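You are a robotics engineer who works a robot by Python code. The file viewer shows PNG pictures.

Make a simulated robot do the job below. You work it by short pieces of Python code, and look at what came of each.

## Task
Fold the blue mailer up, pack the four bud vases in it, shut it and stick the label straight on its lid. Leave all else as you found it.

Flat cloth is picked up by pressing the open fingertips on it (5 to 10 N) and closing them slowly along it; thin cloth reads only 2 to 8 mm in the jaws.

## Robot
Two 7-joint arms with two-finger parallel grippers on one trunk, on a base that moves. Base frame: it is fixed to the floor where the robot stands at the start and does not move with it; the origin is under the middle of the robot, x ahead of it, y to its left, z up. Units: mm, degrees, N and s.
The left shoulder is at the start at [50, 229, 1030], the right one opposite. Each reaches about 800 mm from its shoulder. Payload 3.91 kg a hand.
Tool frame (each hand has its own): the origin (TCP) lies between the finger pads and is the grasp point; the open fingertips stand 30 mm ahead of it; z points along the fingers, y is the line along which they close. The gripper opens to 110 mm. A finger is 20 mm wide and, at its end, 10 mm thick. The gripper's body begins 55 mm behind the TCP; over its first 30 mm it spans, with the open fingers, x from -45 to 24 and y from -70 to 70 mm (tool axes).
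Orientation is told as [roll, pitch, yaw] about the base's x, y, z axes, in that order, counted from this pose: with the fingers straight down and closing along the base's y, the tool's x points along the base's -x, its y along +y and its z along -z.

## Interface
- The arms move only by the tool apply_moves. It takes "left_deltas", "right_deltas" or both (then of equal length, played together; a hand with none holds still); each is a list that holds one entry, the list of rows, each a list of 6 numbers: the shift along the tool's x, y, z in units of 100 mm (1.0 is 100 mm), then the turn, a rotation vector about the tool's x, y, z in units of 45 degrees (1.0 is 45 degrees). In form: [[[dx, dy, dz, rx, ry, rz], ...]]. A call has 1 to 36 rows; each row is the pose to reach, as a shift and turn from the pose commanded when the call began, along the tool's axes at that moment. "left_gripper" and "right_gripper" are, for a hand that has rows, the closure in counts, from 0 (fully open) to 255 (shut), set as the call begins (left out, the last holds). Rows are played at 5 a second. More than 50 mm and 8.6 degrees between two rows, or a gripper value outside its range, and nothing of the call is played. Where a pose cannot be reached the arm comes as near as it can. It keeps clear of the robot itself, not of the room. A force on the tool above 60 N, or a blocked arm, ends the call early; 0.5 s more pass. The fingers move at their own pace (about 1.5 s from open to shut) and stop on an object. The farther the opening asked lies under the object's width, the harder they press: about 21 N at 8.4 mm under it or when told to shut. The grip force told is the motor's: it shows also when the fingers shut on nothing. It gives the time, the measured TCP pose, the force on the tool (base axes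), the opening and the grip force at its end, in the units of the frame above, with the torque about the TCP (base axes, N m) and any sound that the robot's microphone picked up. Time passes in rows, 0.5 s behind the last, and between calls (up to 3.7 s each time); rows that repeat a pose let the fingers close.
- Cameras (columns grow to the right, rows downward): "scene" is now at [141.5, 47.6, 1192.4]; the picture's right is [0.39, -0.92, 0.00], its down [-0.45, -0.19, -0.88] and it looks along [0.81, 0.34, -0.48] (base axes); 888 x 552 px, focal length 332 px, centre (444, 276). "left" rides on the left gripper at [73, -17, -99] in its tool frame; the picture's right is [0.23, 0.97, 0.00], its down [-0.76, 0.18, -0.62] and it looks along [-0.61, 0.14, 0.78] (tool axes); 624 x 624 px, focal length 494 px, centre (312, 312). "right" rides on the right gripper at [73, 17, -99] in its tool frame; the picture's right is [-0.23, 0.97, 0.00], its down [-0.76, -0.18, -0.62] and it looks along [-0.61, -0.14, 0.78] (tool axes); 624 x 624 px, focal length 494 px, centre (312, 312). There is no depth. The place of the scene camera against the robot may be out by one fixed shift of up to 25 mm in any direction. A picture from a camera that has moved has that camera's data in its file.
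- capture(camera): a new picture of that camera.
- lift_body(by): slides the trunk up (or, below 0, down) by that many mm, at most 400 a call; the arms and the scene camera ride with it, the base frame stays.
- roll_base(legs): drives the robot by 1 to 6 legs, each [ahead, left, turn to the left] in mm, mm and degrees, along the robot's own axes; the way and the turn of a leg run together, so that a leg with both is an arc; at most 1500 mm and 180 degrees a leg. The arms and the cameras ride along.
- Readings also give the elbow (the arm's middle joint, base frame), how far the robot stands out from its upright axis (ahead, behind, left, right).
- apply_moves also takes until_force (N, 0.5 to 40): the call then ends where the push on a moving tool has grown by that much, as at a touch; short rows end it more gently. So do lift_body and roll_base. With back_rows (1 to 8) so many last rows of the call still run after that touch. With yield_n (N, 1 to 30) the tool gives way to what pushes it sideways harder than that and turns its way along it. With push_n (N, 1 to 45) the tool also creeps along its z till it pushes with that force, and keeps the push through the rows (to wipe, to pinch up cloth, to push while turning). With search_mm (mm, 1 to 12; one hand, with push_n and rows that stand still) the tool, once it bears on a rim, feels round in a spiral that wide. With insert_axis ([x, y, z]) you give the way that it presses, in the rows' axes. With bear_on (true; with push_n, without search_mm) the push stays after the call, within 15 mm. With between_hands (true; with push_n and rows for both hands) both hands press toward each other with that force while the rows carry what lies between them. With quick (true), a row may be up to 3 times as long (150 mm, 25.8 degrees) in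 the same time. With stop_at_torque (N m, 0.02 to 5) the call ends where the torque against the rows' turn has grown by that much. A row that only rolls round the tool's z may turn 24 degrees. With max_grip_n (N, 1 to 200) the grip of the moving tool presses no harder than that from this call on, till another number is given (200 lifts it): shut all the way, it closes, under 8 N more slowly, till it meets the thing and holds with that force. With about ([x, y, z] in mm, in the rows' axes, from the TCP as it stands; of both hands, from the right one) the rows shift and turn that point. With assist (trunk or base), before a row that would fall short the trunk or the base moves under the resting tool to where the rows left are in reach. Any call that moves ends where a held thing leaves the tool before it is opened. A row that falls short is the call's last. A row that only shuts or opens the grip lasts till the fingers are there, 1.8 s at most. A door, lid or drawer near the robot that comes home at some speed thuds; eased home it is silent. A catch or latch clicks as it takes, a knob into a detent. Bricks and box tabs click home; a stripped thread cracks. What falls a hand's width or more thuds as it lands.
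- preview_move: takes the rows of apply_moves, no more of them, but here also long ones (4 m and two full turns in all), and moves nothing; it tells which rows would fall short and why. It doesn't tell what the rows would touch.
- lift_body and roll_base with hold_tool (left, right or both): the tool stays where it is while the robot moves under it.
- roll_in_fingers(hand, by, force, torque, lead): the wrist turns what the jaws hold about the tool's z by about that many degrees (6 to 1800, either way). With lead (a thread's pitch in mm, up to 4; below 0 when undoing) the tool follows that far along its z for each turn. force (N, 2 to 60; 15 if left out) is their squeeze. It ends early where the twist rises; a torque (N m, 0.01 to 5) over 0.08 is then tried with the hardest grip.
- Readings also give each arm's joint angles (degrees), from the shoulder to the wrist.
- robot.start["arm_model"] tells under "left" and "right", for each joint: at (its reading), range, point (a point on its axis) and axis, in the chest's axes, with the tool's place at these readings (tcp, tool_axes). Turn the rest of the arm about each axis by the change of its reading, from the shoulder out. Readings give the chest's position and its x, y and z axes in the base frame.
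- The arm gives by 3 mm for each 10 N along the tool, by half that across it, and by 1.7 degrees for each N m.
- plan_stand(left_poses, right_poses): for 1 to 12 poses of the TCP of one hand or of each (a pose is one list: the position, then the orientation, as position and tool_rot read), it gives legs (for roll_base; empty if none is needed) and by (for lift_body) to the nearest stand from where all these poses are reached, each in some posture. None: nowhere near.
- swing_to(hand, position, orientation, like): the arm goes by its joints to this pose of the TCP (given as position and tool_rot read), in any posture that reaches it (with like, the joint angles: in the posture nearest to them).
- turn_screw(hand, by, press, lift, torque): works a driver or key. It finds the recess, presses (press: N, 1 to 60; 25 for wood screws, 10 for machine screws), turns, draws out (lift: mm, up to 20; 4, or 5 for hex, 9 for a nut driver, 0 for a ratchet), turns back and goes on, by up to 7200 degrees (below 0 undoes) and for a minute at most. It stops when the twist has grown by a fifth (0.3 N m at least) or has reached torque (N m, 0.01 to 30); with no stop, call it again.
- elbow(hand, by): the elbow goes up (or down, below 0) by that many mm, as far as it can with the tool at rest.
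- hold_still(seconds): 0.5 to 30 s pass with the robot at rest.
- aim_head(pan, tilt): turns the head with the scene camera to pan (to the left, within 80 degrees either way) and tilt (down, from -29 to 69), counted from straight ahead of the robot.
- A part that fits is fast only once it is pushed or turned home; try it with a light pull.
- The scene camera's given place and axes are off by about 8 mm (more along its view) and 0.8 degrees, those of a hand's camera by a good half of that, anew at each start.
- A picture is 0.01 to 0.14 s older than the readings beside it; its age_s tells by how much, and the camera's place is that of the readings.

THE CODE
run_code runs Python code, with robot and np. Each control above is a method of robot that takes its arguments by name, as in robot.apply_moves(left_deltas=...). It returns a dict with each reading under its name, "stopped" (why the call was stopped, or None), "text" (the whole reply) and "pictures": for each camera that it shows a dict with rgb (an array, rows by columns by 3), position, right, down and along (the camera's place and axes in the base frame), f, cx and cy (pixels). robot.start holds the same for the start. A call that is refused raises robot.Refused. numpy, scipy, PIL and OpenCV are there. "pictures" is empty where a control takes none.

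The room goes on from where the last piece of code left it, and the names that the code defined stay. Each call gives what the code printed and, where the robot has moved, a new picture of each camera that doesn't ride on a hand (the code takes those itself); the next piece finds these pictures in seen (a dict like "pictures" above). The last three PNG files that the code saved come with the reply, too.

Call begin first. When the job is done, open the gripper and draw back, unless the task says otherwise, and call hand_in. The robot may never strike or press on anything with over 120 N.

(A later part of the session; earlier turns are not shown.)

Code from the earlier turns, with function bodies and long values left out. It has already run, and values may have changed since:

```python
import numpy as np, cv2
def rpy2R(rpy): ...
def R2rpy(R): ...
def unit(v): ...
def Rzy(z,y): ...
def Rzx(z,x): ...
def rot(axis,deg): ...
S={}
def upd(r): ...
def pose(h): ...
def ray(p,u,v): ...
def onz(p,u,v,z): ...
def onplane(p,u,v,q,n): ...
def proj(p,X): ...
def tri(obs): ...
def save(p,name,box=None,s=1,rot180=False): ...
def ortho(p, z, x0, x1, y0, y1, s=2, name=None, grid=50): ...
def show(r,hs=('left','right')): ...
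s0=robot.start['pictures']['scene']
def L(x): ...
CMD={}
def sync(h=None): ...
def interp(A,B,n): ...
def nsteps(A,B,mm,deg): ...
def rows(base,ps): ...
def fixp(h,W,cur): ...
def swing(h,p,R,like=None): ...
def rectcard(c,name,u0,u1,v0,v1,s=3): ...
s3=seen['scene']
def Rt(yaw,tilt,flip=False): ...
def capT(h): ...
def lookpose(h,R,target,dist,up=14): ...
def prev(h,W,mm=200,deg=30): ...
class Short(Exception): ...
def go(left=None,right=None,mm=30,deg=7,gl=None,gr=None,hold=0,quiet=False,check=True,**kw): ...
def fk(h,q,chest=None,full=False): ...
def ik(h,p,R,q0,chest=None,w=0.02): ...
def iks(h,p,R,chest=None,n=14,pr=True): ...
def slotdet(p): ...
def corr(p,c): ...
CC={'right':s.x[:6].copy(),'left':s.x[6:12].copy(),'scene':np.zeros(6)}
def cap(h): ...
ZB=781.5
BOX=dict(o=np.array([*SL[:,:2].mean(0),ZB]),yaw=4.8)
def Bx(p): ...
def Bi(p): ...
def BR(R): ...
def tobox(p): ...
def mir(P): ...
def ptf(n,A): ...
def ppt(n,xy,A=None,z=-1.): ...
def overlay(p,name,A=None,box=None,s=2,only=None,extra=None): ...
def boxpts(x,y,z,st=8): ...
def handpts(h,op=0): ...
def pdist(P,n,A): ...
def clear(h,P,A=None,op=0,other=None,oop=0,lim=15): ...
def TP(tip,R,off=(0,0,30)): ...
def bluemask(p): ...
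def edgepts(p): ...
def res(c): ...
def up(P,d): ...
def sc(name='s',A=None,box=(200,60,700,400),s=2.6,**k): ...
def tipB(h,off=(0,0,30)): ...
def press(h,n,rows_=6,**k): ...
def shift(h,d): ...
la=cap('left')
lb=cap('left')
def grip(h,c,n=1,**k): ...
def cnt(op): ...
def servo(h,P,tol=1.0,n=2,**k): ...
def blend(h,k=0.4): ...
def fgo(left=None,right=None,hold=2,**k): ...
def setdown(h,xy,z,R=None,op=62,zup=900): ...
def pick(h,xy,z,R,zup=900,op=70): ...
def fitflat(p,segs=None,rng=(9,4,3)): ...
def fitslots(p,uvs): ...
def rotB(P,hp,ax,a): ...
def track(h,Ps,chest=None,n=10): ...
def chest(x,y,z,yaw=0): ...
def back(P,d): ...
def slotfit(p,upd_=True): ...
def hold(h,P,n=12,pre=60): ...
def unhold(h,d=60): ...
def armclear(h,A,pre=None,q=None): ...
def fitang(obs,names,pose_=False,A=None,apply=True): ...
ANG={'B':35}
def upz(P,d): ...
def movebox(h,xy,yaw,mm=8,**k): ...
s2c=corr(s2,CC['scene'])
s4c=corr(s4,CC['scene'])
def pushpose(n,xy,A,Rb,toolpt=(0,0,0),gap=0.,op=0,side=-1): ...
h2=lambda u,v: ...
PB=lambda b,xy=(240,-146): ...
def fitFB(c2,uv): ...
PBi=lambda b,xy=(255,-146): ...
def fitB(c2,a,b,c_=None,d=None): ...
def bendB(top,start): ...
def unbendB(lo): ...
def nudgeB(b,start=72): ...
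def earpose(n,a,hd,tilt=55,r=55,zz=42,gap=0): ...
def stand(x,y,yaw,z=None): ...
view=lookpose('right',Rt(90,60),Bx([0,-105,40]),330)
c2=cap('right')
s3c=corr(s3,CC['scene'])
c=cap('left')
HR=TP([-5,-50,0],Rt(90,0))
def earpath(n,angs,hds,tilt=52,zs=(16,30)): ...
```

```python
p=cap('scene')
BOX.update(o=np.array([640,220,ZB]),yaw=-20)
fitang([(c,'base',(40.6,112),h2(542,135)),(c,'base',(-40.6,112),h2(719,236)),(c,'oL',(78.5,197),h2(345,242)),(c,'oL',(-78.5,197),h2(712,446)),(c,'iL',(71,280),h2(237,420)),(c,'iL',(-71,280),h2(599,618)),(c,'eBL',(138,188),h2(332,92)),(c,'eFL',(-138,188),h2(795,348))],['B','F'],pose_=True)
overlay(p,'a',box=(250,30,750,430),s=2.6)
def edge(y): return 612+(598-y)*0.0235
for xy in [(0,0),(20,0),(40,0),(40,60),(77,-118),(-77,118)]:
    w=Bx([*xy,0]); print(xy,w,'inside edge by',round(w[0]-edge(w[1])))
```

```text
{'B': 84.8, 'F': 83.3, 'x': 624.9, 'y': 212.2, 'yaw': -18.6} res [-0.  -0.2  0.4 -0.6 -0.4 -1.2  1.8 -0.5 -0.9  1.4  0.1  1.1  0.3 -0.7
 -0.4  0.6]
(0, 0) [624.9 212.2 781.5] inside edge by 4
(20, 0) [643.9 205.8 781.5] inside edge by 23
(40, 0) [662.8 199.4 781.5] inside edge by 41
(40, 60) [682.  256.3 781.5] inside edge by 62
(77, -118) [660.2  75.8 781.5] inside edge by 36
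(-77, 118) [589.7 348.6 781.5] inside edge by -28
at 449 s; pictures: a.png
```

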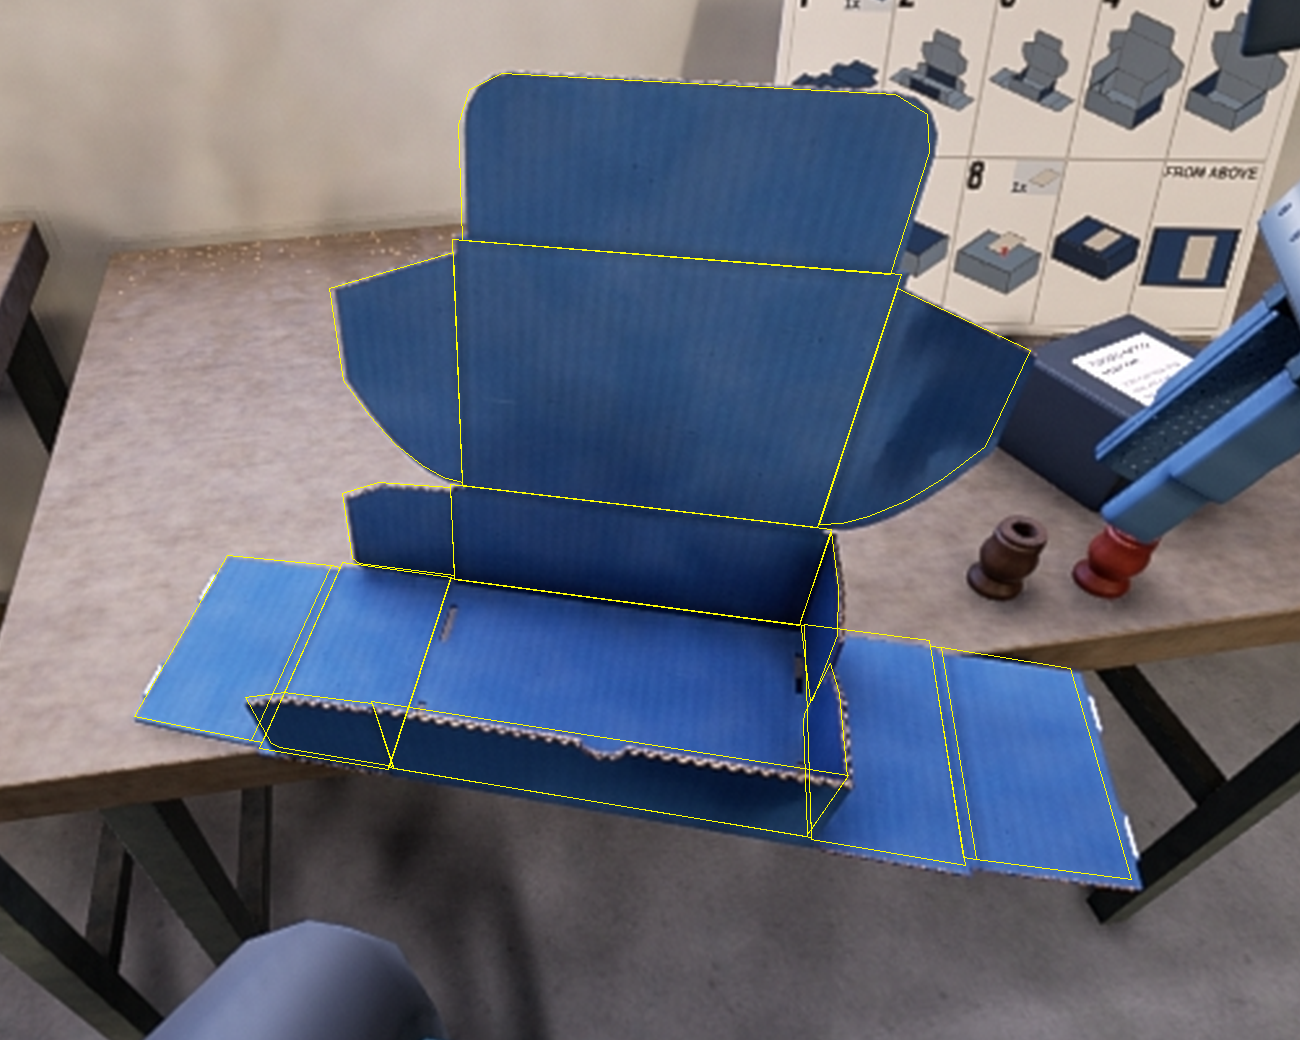

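```python
def pinchpose(n,xy,zdir,xdir,A=None):
    """tips at flat point xy of panel n; zdir, xdir given in the flat blank's axes"""
    Rp_,t=ptf(n,ANG if A is None else A); Rb=Rzx(Rp_@np.array(zdir,float),Rp_@np.array(xdir,float))
    return TP(ppt(n,xy,A),Rb)
PFr=pinchpose('F',(-122,-40),[1,0,0],[0,1,0]); print(PFr[0],clear('right',PFr,op=50,lim=30))
fgo(right=[back(PFr,110),back(PFr,55)],gr=cnt(50))
c2=cap('right'); overlay(c2,'a',box=(0,0,624,440),s=2)
```

```text
[530.9 201.7 855. ] {'zf': 39.6, 'zb': 120.0}
t 451.1 stopped: None
  right [525.1, 205.4, 910.2] [6.6, 0.0, -108.8] F [0.3, -0.1, -0.1] open 50.2 0.0 q [86.4, 34.7, -84.9, 127.6, -97.0, 95.8, 13.3]
at 451 s; pictures: scene, a.png
```

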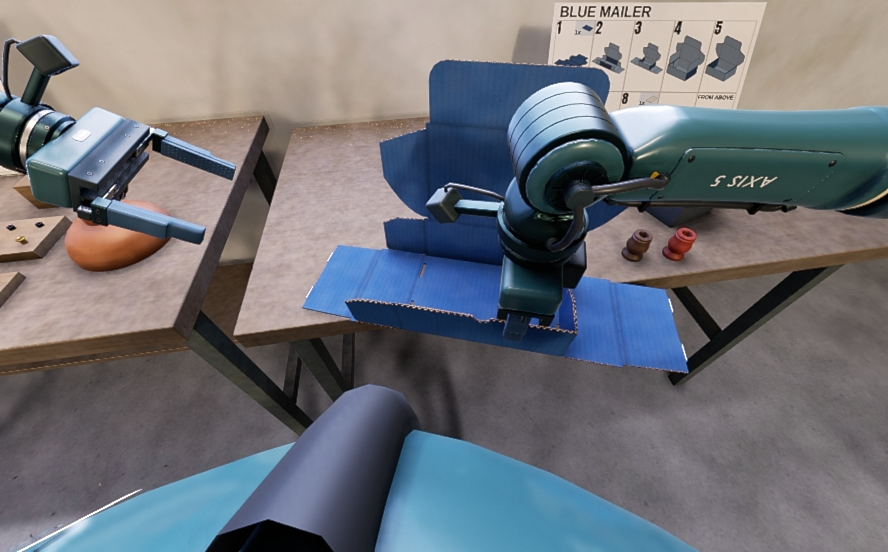

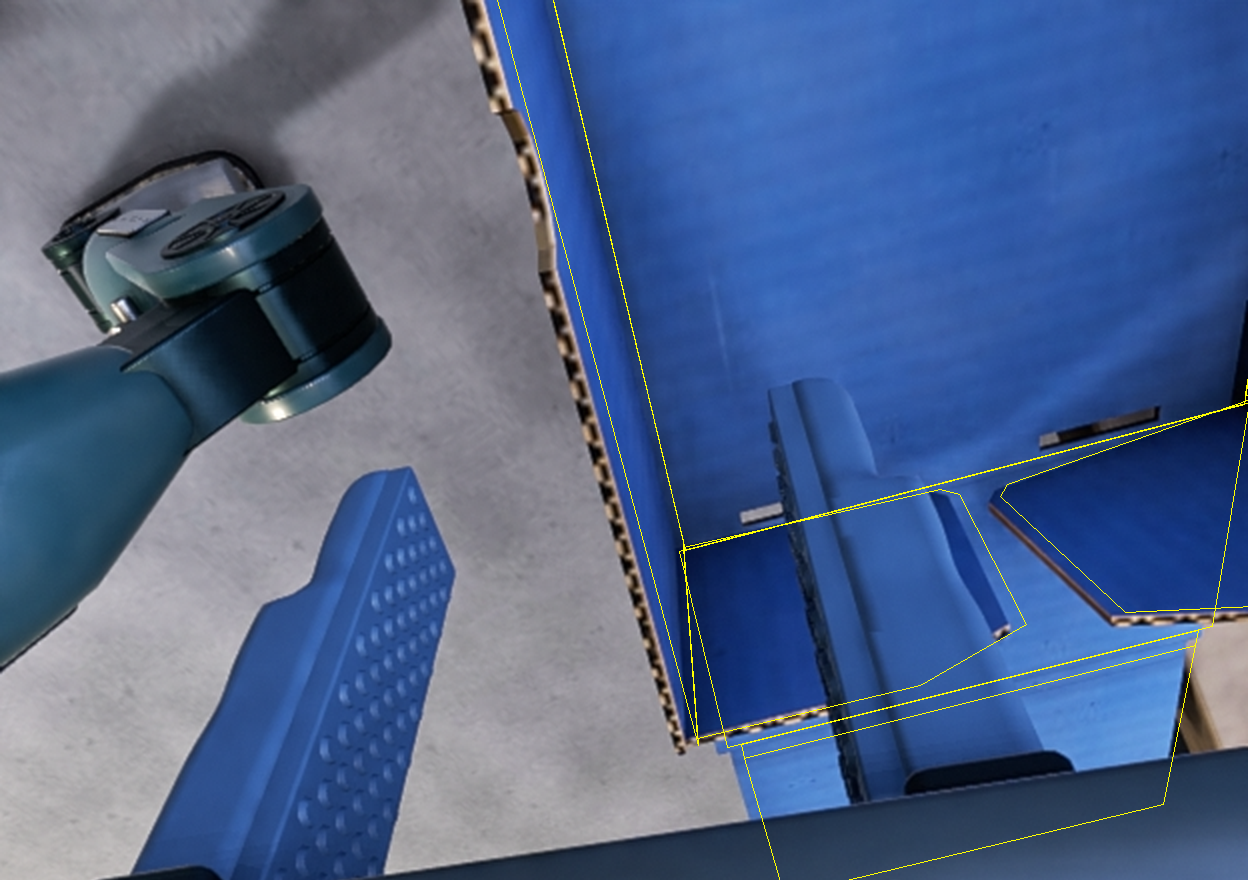

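```python
BOX['o']=Bx([-2,-1,0])
PFr=pinchpose('F',(-120,-40),[1,0,0],[0,1,0])
fgo(right=[PFr],mm=12)
grip('right',255,max_grip_n=200); grip('right',255,n=2); sync('right')
go(right=[up(CMD['right'],2)],quiet=True)
movebox('right',(660,235),-10,mm=5)
movebox('right',(667,310),1.35,mm=7)
go(right=[up(CMD['right'],-2)],quiet=True)
# stand the front wall upright
P=CMD['right']; go(right=[rotB(P,[-77,0,0.5],[0,1,0],a) for a in (2,4,6,8)],hold=2)
grip('right',cnt(40)); sync('right')
fgo(right=[up(CMD['right'],110)])
c=cap('left'); ANG['F']=88; overlay(c,'a',box=(0,0,624,440),s=2)
```

```text
t 452.6 stopped: None
  right [530.5, 202.3, 851.9] [6.6, 0.0, -108.8] F [0.5, -0.1, 0.4] open 50.2 0.0 q [80.1, 35.6, -90.5, 126.3, -106.7, 91.1, 11.8]
t 453.8 stopped: None
  right [530.5, 202.6, 851.6] [6.6, 0.0, -108.8] F [0.5, 0.3, 0.2] open 2.8 20.8 q [80.1, 35.6, -90.5, 126.3, -106.8, 91.0, 11.8]
t 454.3 stopped: None
  right [530.6, 202.6, 851.6] [6.6, 0.0, -108.8] F [0.1, 0.4, 0.0] open 2.8 21.1 q [80.1, 35.6, -90.5, 126.3, -106.8, 91.0, 11.9]
t 457.4 stopped: None
  right [568.9, 211.7, 853.6] [6.6, 0.0, -99.8] F [0.1, -0.4, 0.5] open 2.8 21.0 q [81.2, 32.4, -89.9, 117.8, -105.4, 89.0, -2.4]
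t 459.6 stopped: None
  right [581.6, 269.9, 853.9] [6.7, 0.1, -88.7] F [0.7, -1.2, -0.6] open 2.8 20.9 q [81.6, 21.9, -90.2, 110.7, -105.1, 88.4, -10.2]
  !! err right [-2.8  0.   1.2] 0.2
t 461.4 stopped: None
  right [592.5, 268.7, 852.7] [-1.4, -0.1, -88.3] F [0.8, 0.2, 0.2] open 2.8 20.5 q [81.0, 19.7, -88.7, 102.2, -97.3, 90.5, -16.9]
t 462.4 stopped: None
  right [592.5, 268.6, 852.6] [-1.4, -0.1, -88.4] F [0.3, 0.6, -0.3] open 39.4 0.0 q [81.0, 19.7, -88.7, 102.2, -97.3, 90.5, -16.9]
t 463.7 stopped: None
  right [590.0, 270.1, 962.1] [-1.4, -0.1, -88.3] F [-0.2, -0.3, -0.5] open 39.4 0.0 q [91.0, 19.0, -80.1, 101.9, -85.5, 100.2, -15.7]
at 464 s; pictures: scene, a.png
```

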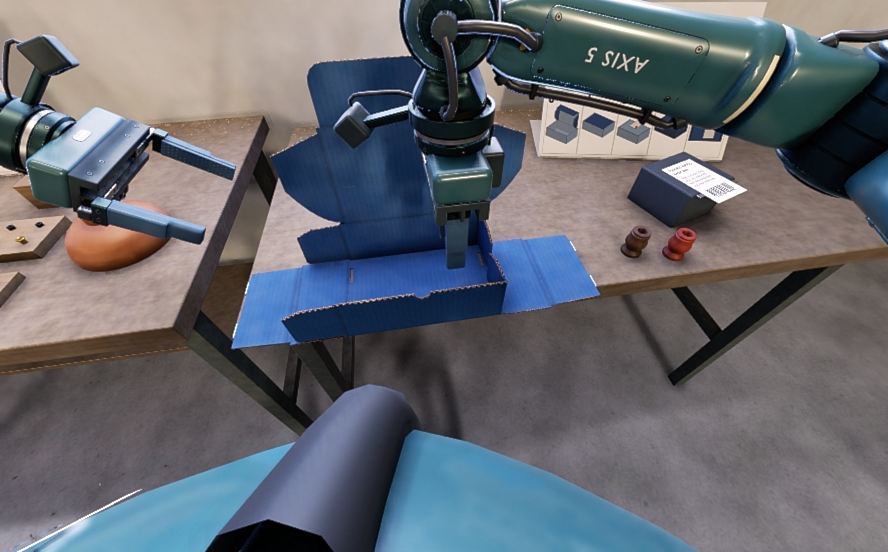

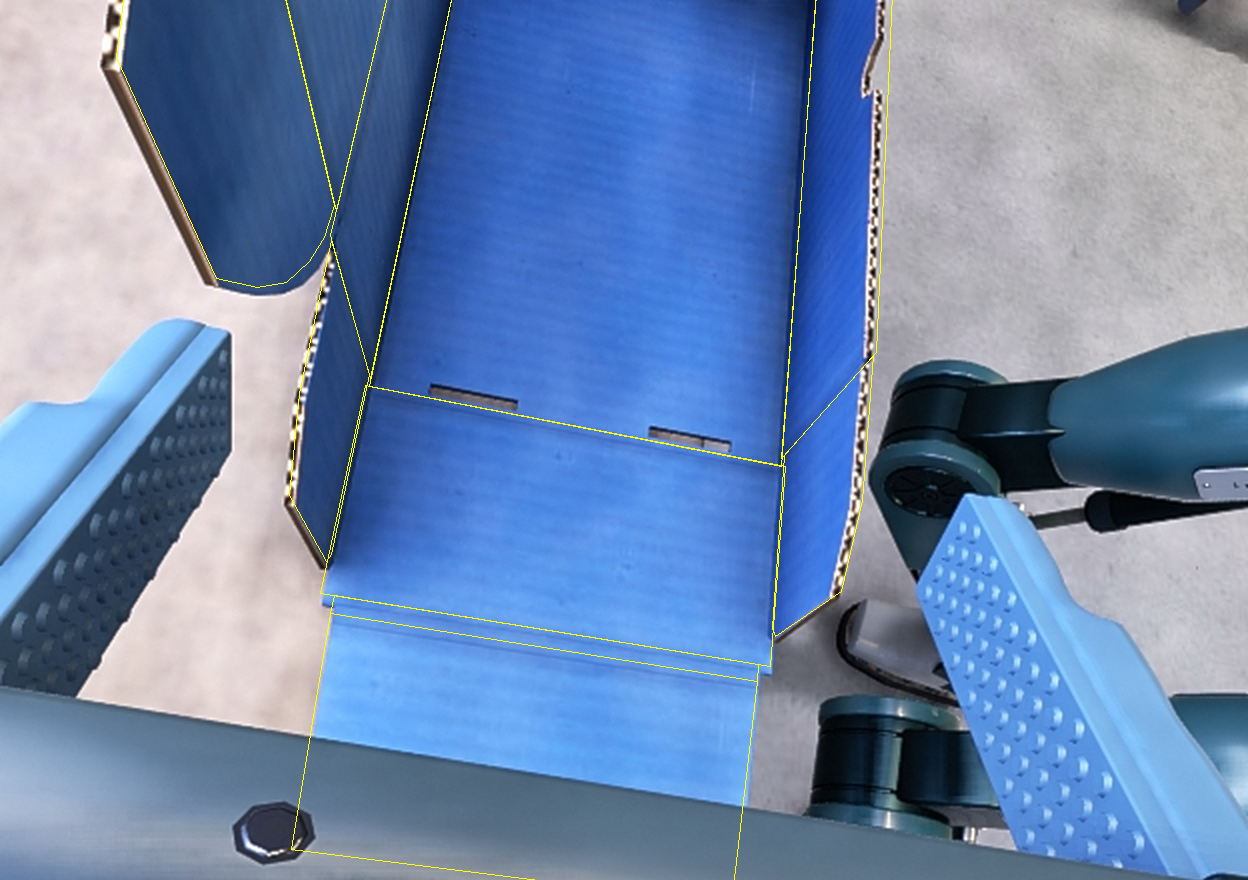

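```python
fitang([(c,'base',(40.6,112),h2(473,398)),(c,'base',(-40.6,112),h2(690,440)),(c,'oL',(78.5,197),h2(322,605)),(c,'oL',(-78.5,197),h2(771,674)),(c,'eBL',(138,188),h2(289,502)),(c,'eFL',(-138,188),h2(838,596)),(c,'fL',(220,176.5),h2(211,284)),(c,'fL',(274,176.5),h2(111,68))],['B','F','lid'],pose_=True)
viewL=CMD['left']
HR=TP([-5,-50,0],Rt(90,0))
fgo(right=[up(HR,110)],gr=cnt(50),quiet=True)
hold('right',HR,22,pre=100)
for a in (-15,0,30,60,90,110,127):
    P=earpath('eBL',[a],[-102,-78],58)[0]; print(a,P[0],clear('left',P,dict(ANG,eBL=a,B=90),lim=22,other=HR,oop=50))
W=earpath('eBL',[-18]+list(range(-10,121,10))+[127],[-102,-78],58); P=W[0]
fgo(left=[up(back(P,50),70),back(P,40),P],gl=255,mm=25); print(S['left_elbow'])
r=go(left=W[1:],hold=5,until_force=4.5); print(S['right_force'])
c=cap('left'); overlay(c,'a',dict(ANG,eBL=127),box=(0,0,624,440),s=2)
```

```text
{'B': 84.3, 'F': 89.4, 'lid': 1.6, 'x': 666.4, 'y': 312.2, 'yaw': 1.3} res [ 0.9 -1.2  0.5 -0.9 -0.8 -2.8  0.2 -0.7 -0.7  0.1 -0.1  1.2  0.7  1.9
 -0.3  0.2]
  >> ["stopped in row 7 (right hand): the force on the tool changed by as much as was asked; the commanded pose now lies on the row's line, as far along as the tool got"]
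t 469.6 stopped: None
  right [661.9, 264.3, 813.4] [0.1, 0.1, -89.0] F [-3.7, -4.2, 22.9] open 49.8 0.9 q [78.1, 15.2, -90.2, 84.0, -101.0, 85.5, -29.6]
-15 [778.7 503.3 809.1] {'f:eBL': 3.8, 'BODY:iL': 18.5, 'zf': 3.2, 'zb': 19.0, 'hands': 154.0}
0 [758.9 509.8 811. ] {'f:eBL': 2.5, 'f:oL': 6.6, 'BODY:iL': 20.5, 'zf': 5.1, 'zb': 20.0, 'hands': 151.0}
30 [727.8 508.8 817.2] {'f:eBL': 2.9, 'zf': 11.3, 'zb': 27.0, 'hands': 141.0}
60 [700.1 491.4 823.1] {'f:eBL': 2.1, 'BODY:fL': 16.9, 'zf': 17.2, 'zb': 33.0, 'hands': 123.0}
90 [685.6 461.2 827.6] {'f:eBL': 0.5, 'BODY:fL': 7.1, 'zf': 21.8, 'zb': 37.0, 'hands': 98.0}
110 [685.  442.3 829.8] {'BODY:eFL': 18.1, 'f:eBL': -0.9, 'BODY:fL': 9.5, 'zf': 23.9, 'zb': 39.0, 'hands': 86.0}
127 [688.7 428.  831.2] {'BODY:eFL': 14.5, 'f:eBL': -0.6, 'BODY:fL': 7.4, 'zf': 25.3, 'zb': 41.0, 'hands': 75.0}
t 473.5 stopped: None
  left [781.6, 500.5, 810.1] [0.1, 58.2, 79.1] F [-0.1, 0.8, -0.2] open 0.0 0.2 q [56.8, 36.7, -54.8, 47.7, -59.6, 84.7, -95.8]
[520.4, 707.0, 960.0]
t 481.0 stopped: None
  left [689.0, 426.0, 832.5] [-0.1, 58.1, 103.0] F [-0.5, 0.6, 1.1] open 0.0 0.0 q [43.1, 57.3, -59.5, 103.9, -74.6, 37.9, -50.1]
[-3.7, -3.5, 20.0]
at 481 s; pictures: scene, a.png
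```

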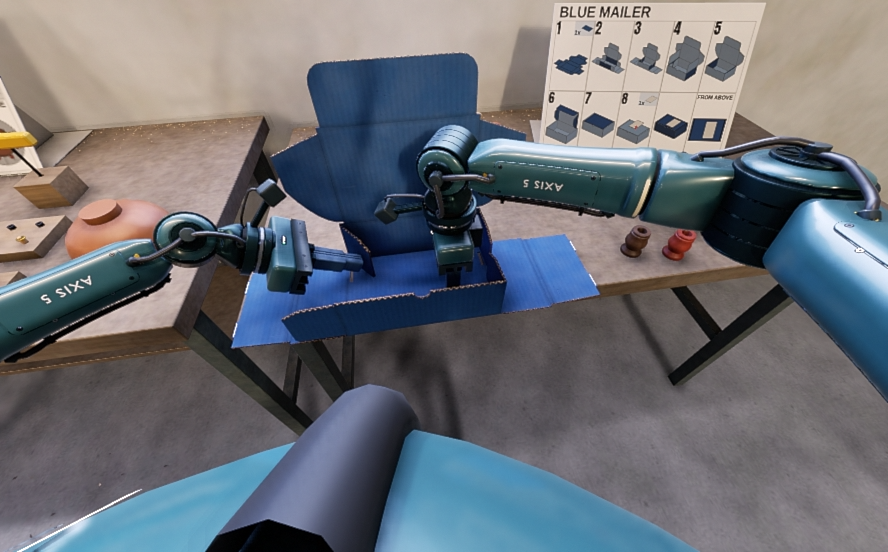

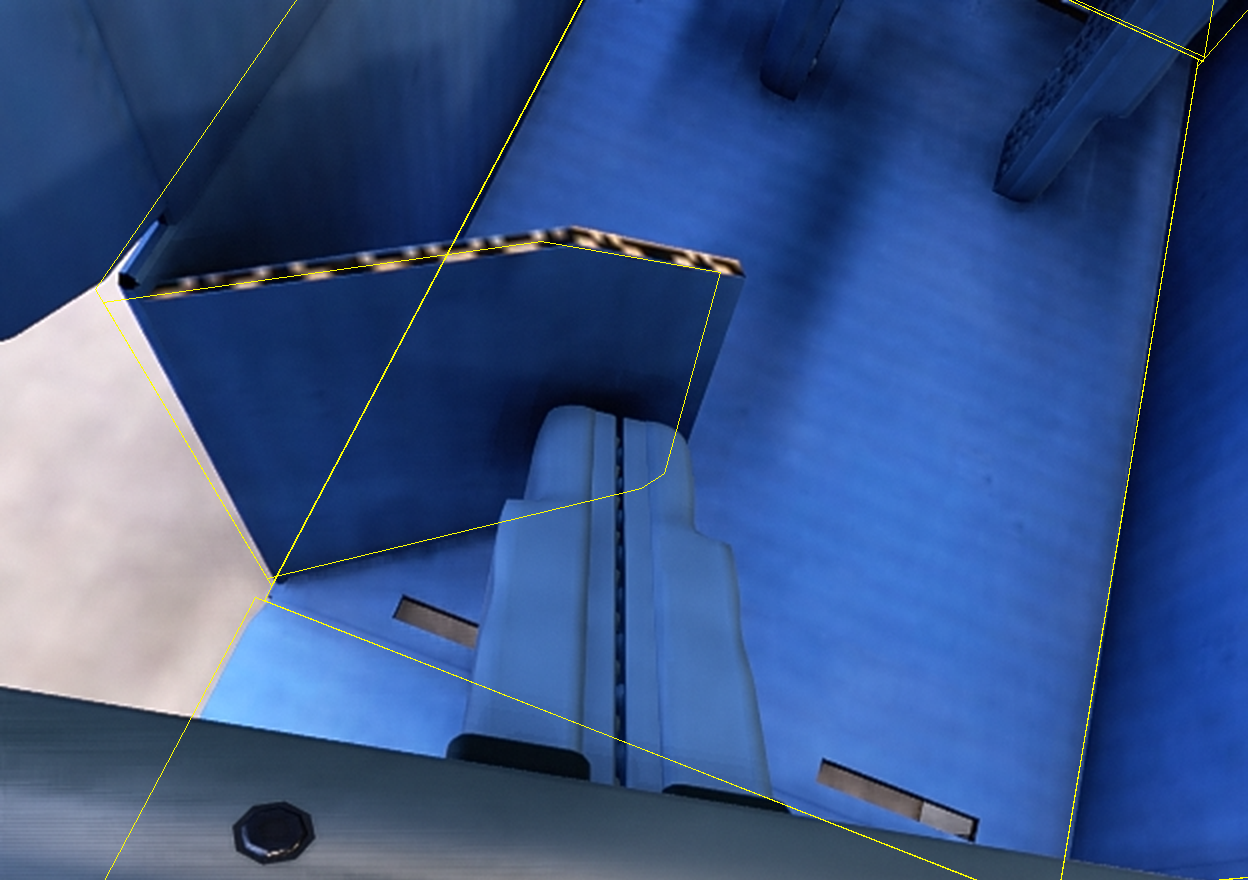

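```python
go(left=earpath('eBL',[115,105,95,85,70],[-102,-78],58),hold=1,quiet=True)
ANG['eBL']=89
W=earpath('eFL',[-16]+list(range(-10,121,10))+[128],[-82,-78],55,zs=(17,26)); P=W[0]
fgo(left=[up(back(CMD['left'],60),40),(P[0]+np.array([15,100,80]),P[1]),(P[0]+np.array([0,55,15]),P[1]),P],mm=25,gl=255,max_grip_n=200); print(S['left_elbow'])
r=go(left=W[1:],hold=5,until_force=4.5); print(S['right_force'])
c=cap('left'); overlay(c,'a',dict(ANG,eFL=128),box=(0,0,624,440),s=2)
if not r['stopped']:
    go(left=earpath('eFL',[115,105,95,85,70],[-82,-78],55,zs=(17,26)),hold=1,quiet=True)
    viewL=lookpose('left',Rt(-90,55),Bx([0,105,40]),330)
    fgo(left=[back(CMD['left'],50),viewL],gl=0,hold=5)
    ANG['eFL']=90
    c=cap('left'); overlay(c,'b',box=(0,0,624,440),s=2)
```

```text
t 486.5 stopped: None
  left [547.2, 495.9, 814.2] [-0.3, 54.9, 99.0] F [-0.2, -0.6, -1.4] open 0.0 0.2 q [23.1, 82.7, -57.0, 126.8, -63.3, 26.2, -66.6]
[349.6, 863.4, 1042.3]
t 493.6 stopped: None
  left [634.1, 426.5, 823.7] [-0.4, 55.1, 103.1] F [-1.4, 0.8, 0.3] open 0.0 0.0 q [40.8, 63.2, -62.9, 115.8, -85.6, 33.2, -38.2]
[-3.3, -3.9, 21.5]
t 497.9 stopped: None
  left [677.8, 546.0, 986.5] [-0.4, 55.0, 89.7] F [0.5, 0.2, -0.5] open 109.5 0.0 q [55.0, 71.1, -46.1, 99.8, -51.9, 72.6, -61.2]
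at 498 s; pictures: scene, a.png, b.png
```

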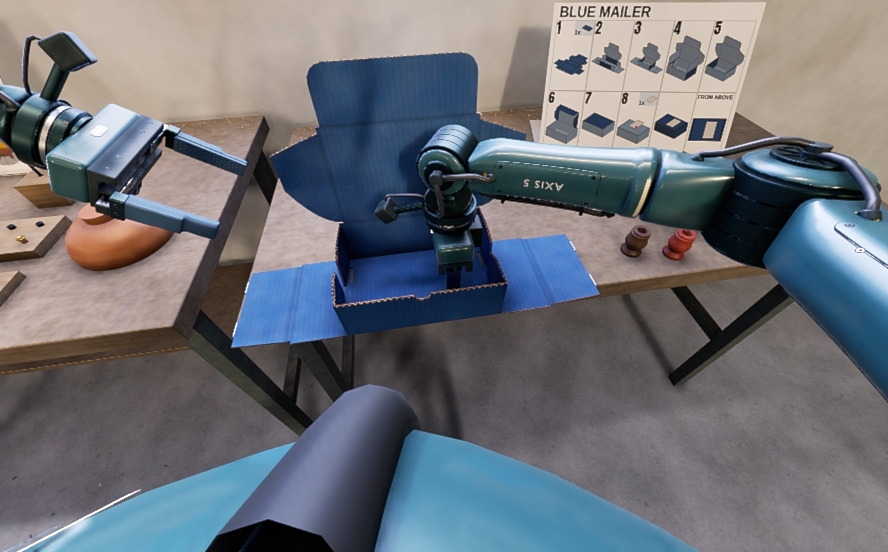

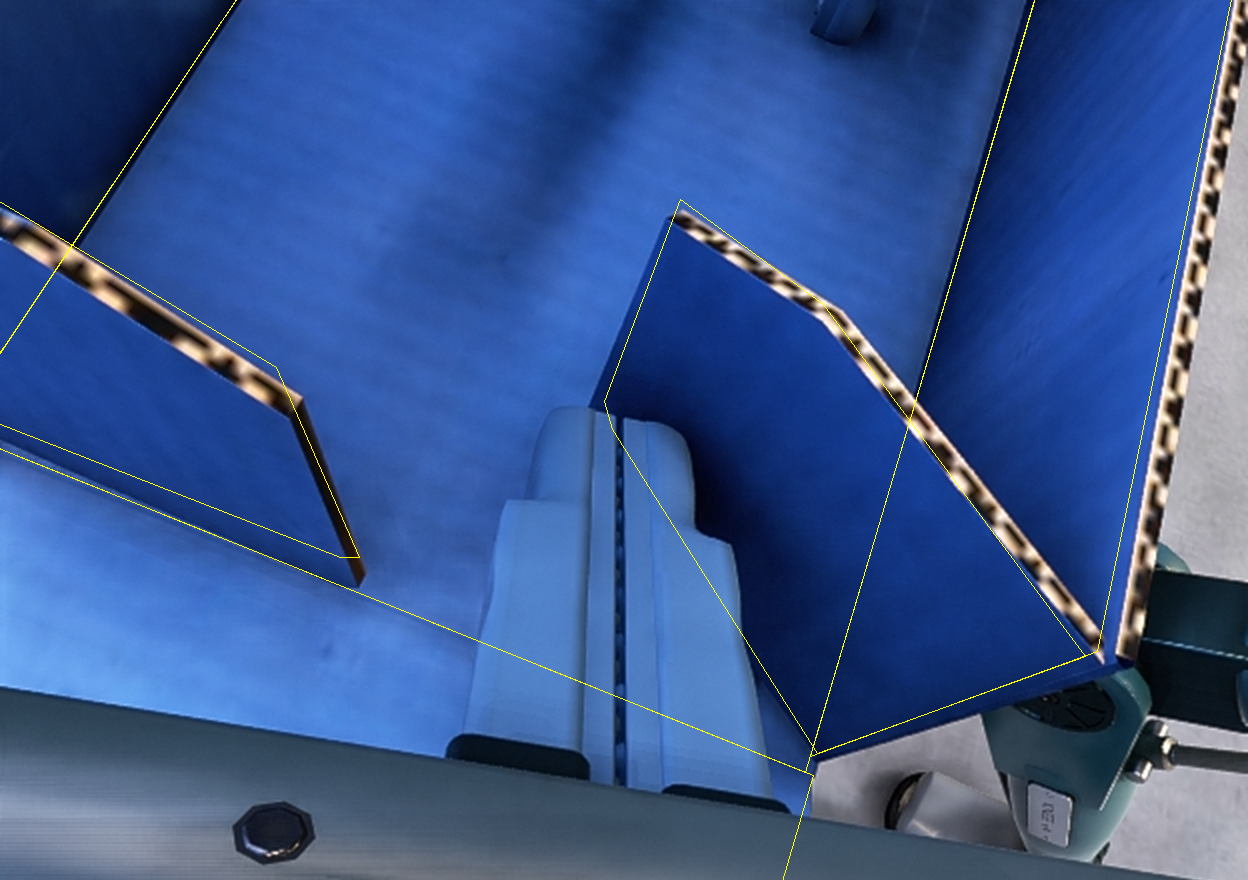

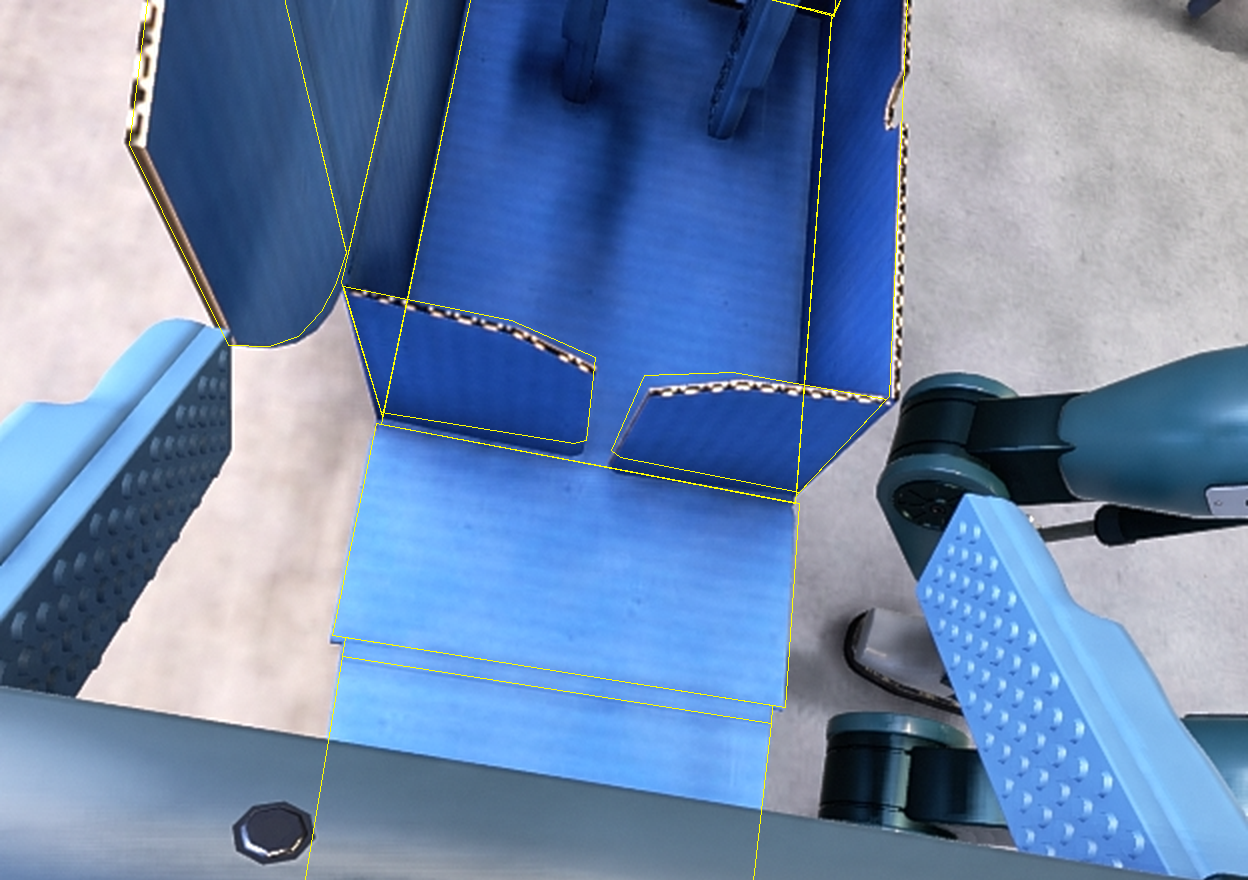

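```python
fitang([(c,'oL',(78.5,197),h2(331,643)),(c,'oL',(-78.5,197),h2(786,710)),(c,'eBL',(138,188),h2(593,369)),(c,'eBL',(150,163),h2(510,330)),(c,'B',(155,115.5),h2(345,288)),(c,'F',(-155,115.5),h2(896,400)),(c,'eFL',(-138,188),h2(650,392)),(c,'eFL',(-150,163),h2(738,384)),(c,'fL',(274,176.5),h2(136,145))],['B','F','lid','eBL','eFL'],pose_=True)
def liftpose(side,a,X,r=113,tilt=70):
    sy=1 if side=='L' else -1; A=dict(ANG); A['o'+side]=a
    return pushpose('i'+side,(X,sy*(118.5+r)),A,Rt(-32*sy,tilt),toolpt=(0,0,30)),A
def liftpath(side,angs): return [liftpose(side,a,np.interp(a,[12,35],[-60,-40]))[0] for a in angs]
for a in (-8,0,10,20,35,50,70,90):
    P=liftpath('L',[a])[0]; f,b=handpts('left'); f=Bi(f@P[1].T+P[0]); b=Bi(b@P[1].T+P[0]); low=np.vstack([f,b]); low=low[low[:,2]<0]
    print(a,P[0],clear('left',P,dict(ANG,oL=a),lim=22,other=CMD['right'],oop=50),'maxX below top',low[:,0].max().round(1) if len(low) else None)
track('left',liftpath('L',range(-8,93,10)),n=6); print(S['left_joint angles'])
```

```text
{'B': 84.4, 'F': 88.2, 'lid': 1.9, 'eBL': 86.4, 'eFL': 85.7, 'x': 665.9, 'y': 312.9, 'yaw': 1.2} res [ 0.5 -3.  -0.4 -0.1  0.8  0.4  0.5 -0.2 -1.1 -2.  -0.4  0.1 -0.6 -0.2
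  1.   0.3 -0.2  1.6]
-8 [577.  553.3 752.7] {'f:iL': -0.2, 'zf': -48.4, 'zb': -52.0, 'hands': 215.0} maxX below top -51.8
0 [576.9 557.5 771.3] {'f:iL': -0.1, 'zf': -29.8, 'zb': -34.0, 'hands': 207.0} maxX below top -51.8
10 [576.8 558.6 794.8] {'f:iL': 0.4, 'zf': -6.4, 'zb': -10.0, 'hands': 196.0} maxX below top -55.7
20 [583.8 556.7 813.4] {'f:iL': 0.5, 'zf': 12.2, 'zb': 8.0, 'hands': 184.0} maxX below top None
35 [597.1 547.5 841.3] {'f:iL': 0.5, 'zf': 40.2, 'zb': 36.0, 'hands': 163.0} maxX below top None
50 [597.5 529.4 867.4] {'f:iL': 0.5, 'zf': 66.3, 'zb': 62.0, 'hands': 140.0} maxX below top None
70 [598.1 497.1 892. ] {'f:iL': 0.5, 'zf': 90.9, 'zb': 87.0, 'hands': 107.0} maxX below top None
90 [599.  456.7 903.8] {'f:iL': 0.5, 'zf': 102.6, 'zb': 99.0, 'hands': 69.0} maxX below top None
   left [-34.   3.  19. 125.  69. -43. 118.] -> [-14. -10.   7. 143.  32. -67. 146.] minmargin 1 maxerr 21.6 elbow z 786
   left [ -8.  77. -52. 125. 111.  34. 122.] -> [ 100.   63. -141.  143.  152.   56.  112.] minmargin 1 maxerr 21.5 elbow z 1001
   left [ -37.   16.   13.  125. -111.   31.  -54.] -> [ -13.   34.  -12.  143. -163.   47.   17.] minmargin 1 maxerr 21.6 elbow z 810
   left [-36.  62. -16. 125. -63. -18. -75.] -> [ -14.   29.   -9.  143.   20.  -48. -171.] minmargin 1 maxerr 21.6 elbow z 819
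   left [ 14.  79. -77. 125. -69. -39. -55.] -> [ -14.   29.   -9.  143.   20.  -48. -171.] minmargin 1 maxerr 21.6 elbow z 819
[55.0, 71.1, -46.1, 99.8, -51.9, 72.6, -61.2]
at 498 s; pictures: none, as the robot has not moved
```

```python
def liftpose(side,a,r=113):
    sy=1 if side=='L' else -1; A=dict(ANG); A['o'+side]=a
    X=np.interp(a,[12,40,80],[-63,-45,-20]); hd=np.interp(a,[15,50,80],[-36,-60,-85]); tl=np.interp(a,[15,80],[70,70])
    return pushpose('i'+side,(X,sy*(118.5+r)),A,Rt(hd*sy,tl),toolpt=(0,0,30))
for a in (-8,0,10,20,35,50,70,90):
    P=liftpose('L',a); print(a,P[0],clear('left',P,dict(ANG,oL=a),lim=22,other=CMD['right'],oop=50))
P=liftpose('L',-7); Pa=(P[0]+np.array([-35,20,0]),P[1])
fgo(left=[(np.array([575,600,960.]),BR(Rt(-60,70))),(Pa[0]+np.array([0,0,90]),Pa[1]),Pa],gl=255,mm=25); print(S['left_elbow'])
r=go(left=[P],mm=5,until_force=3); assert not r['stopped']
r=go(left=[liftpose('L',a) for a in range(-4,31,4)],hold=2,until_force=6)
c=cap('left'); overlay(c,'a',dict(ANG,oL=28),box=(0,0,624,440),s=2)
```

```text
-8 [575.  554.9 752.7] {'f:iL': 0.5, 'zf': -48.5, 'zb': -52.0, 'hands': 216.0}
0 [574.9 559.1 771.3] {'f:iL': 0.5, 'zf': -29.8, 'zb': -34.0, 'hands': 208.0}
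10 [574.9 560.  795.6] {'f:iL': 0.2, 'zf': -5.6, 'zb': -9.0, 'hands': 196.0}
20 [581.1 559.  814.9] {'f:iL': 0.5, 'zf': 13.8, 'zb': 10.0, 'hands': 185.0}
35 [594.4 552.3 843.8] {'f:iL': 0.5, 'zf': 42.6, 'zb': 39.0, 'hands': 164.0}
50 [608.3 537.7 868.6] {'f:iL': 0.5, 'zf': 67.4, 'zb': 64.0, 'hands': 142.0}
70 [629.1 506.1 893.5] {'f:iL': 0.5, 'zf': 92.4, 'zb': 89.0, 'hands': 106.0}
90 [640.3 464.7 903.8] {'f:iL': 0.5, 'zf': 102.6, 'zb': 99.0, 'hands': 65.0}
t 502.1 stopped: None
  left [541.2, 574.6, 754.7] [0.0, 70.2, 145.3] F [-0.4, 0.4, -0.1] open 0.0 15.7 q [-43.0, 11.3, 20.7, 125.1, -95.0, 39.4, -70.8]
[95.5, 658.2, 857.8]
t 504.2 stopped: None
  left [576.3, 555.3, 755.6] [0.0, 70.2, 145.3] F [0.5, 0.4, 0.3] open 0.0 16.6 q [-35.5, 12.2, 16.5, 123.4, -104.7, 38.9, -61.8]
t 508.1 stopped: None
  left [587.9, 558.1, 831.2] [0.2, 70.1, 136.5] F [-0.2, 0.8, -1.0] open 0.0 16.6 q [-31.1, 22.2, 21.9, 130.8, -102.1, 49.9, -49.2]
at 508 s; pictures: scene, a.png
```

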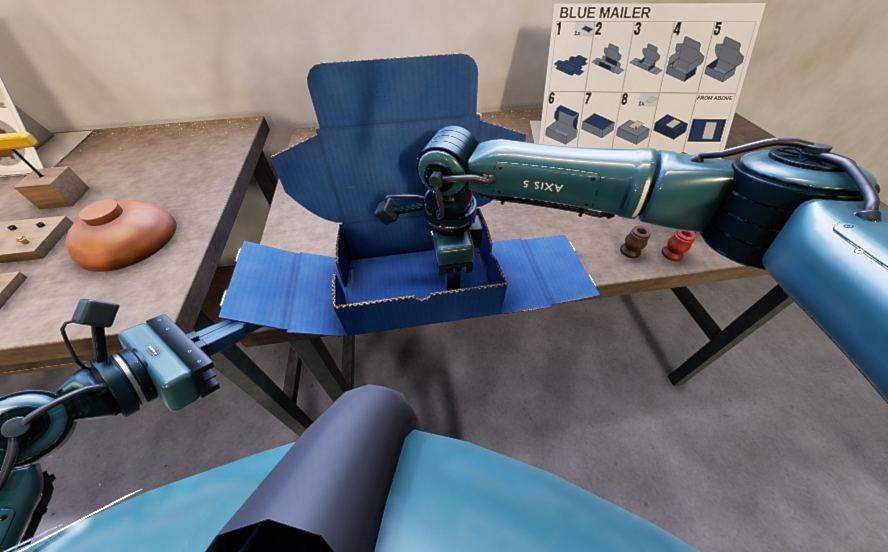

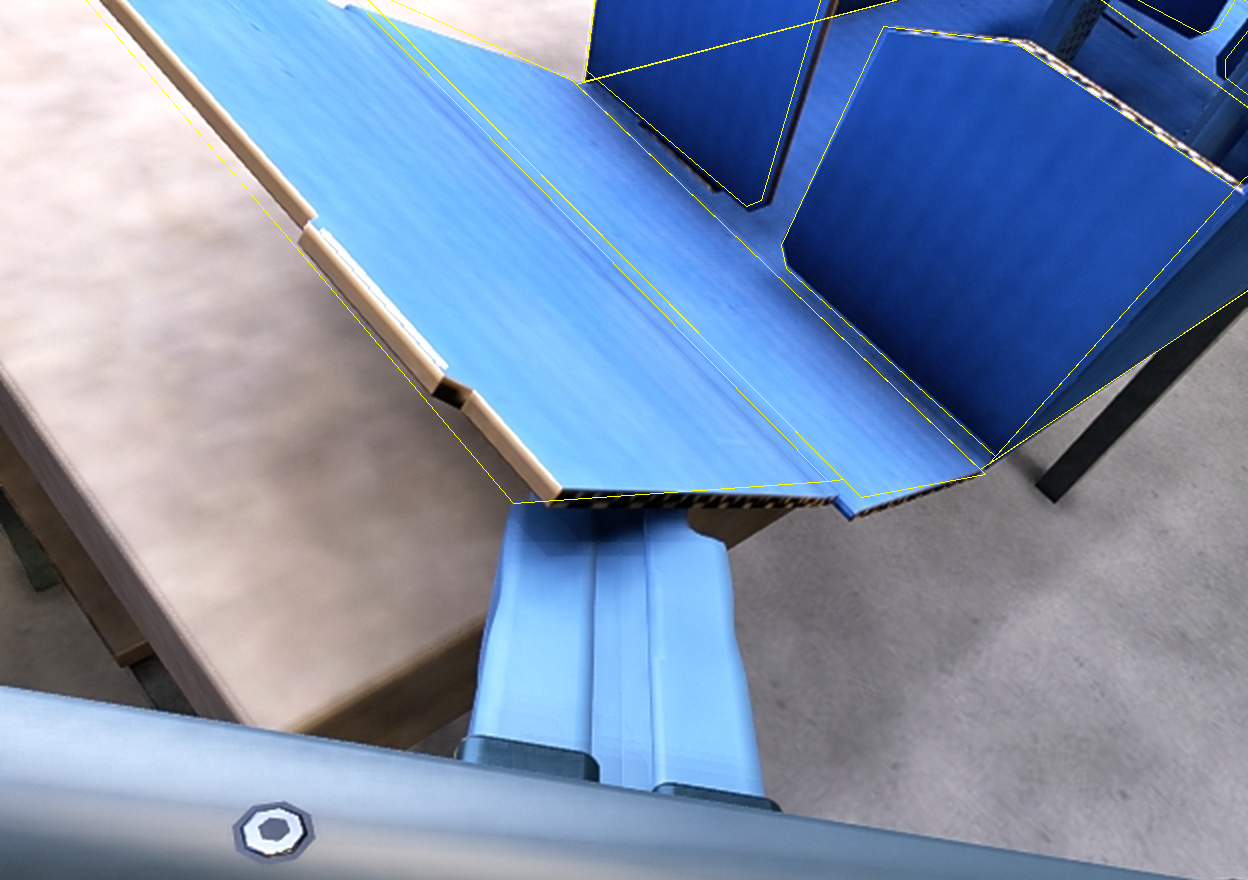

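```python
r=go(left=[liftpose('L',a) for a in range(33,92,5)]+[liftpose('L',93)],hold=3,until_force=6)
c=cap('left'); overlay(c,'a',dict(ANG,oL=88,sL=6,iL=6),box=(0,0,624,440),s=2); p=sc('b',dict(ANG,oL=88,sL=6,iL=6),box=(200,30,650,400))
print(S['left_elbow'])
```

```text
t 514.6 stopped: None
  left [639.9, 458.1, 903.5] [-0.3, 70.0, 95.9] F [0.3, 1.0, -0.8] open 0.0 16.3 q [10.2, 37.4, -3.0, 112.4, -80.6, 73.0, -53.7]
[364.3, 743.5, 850.9]
at 515 s; pictures: scene, a.png, b.png
```

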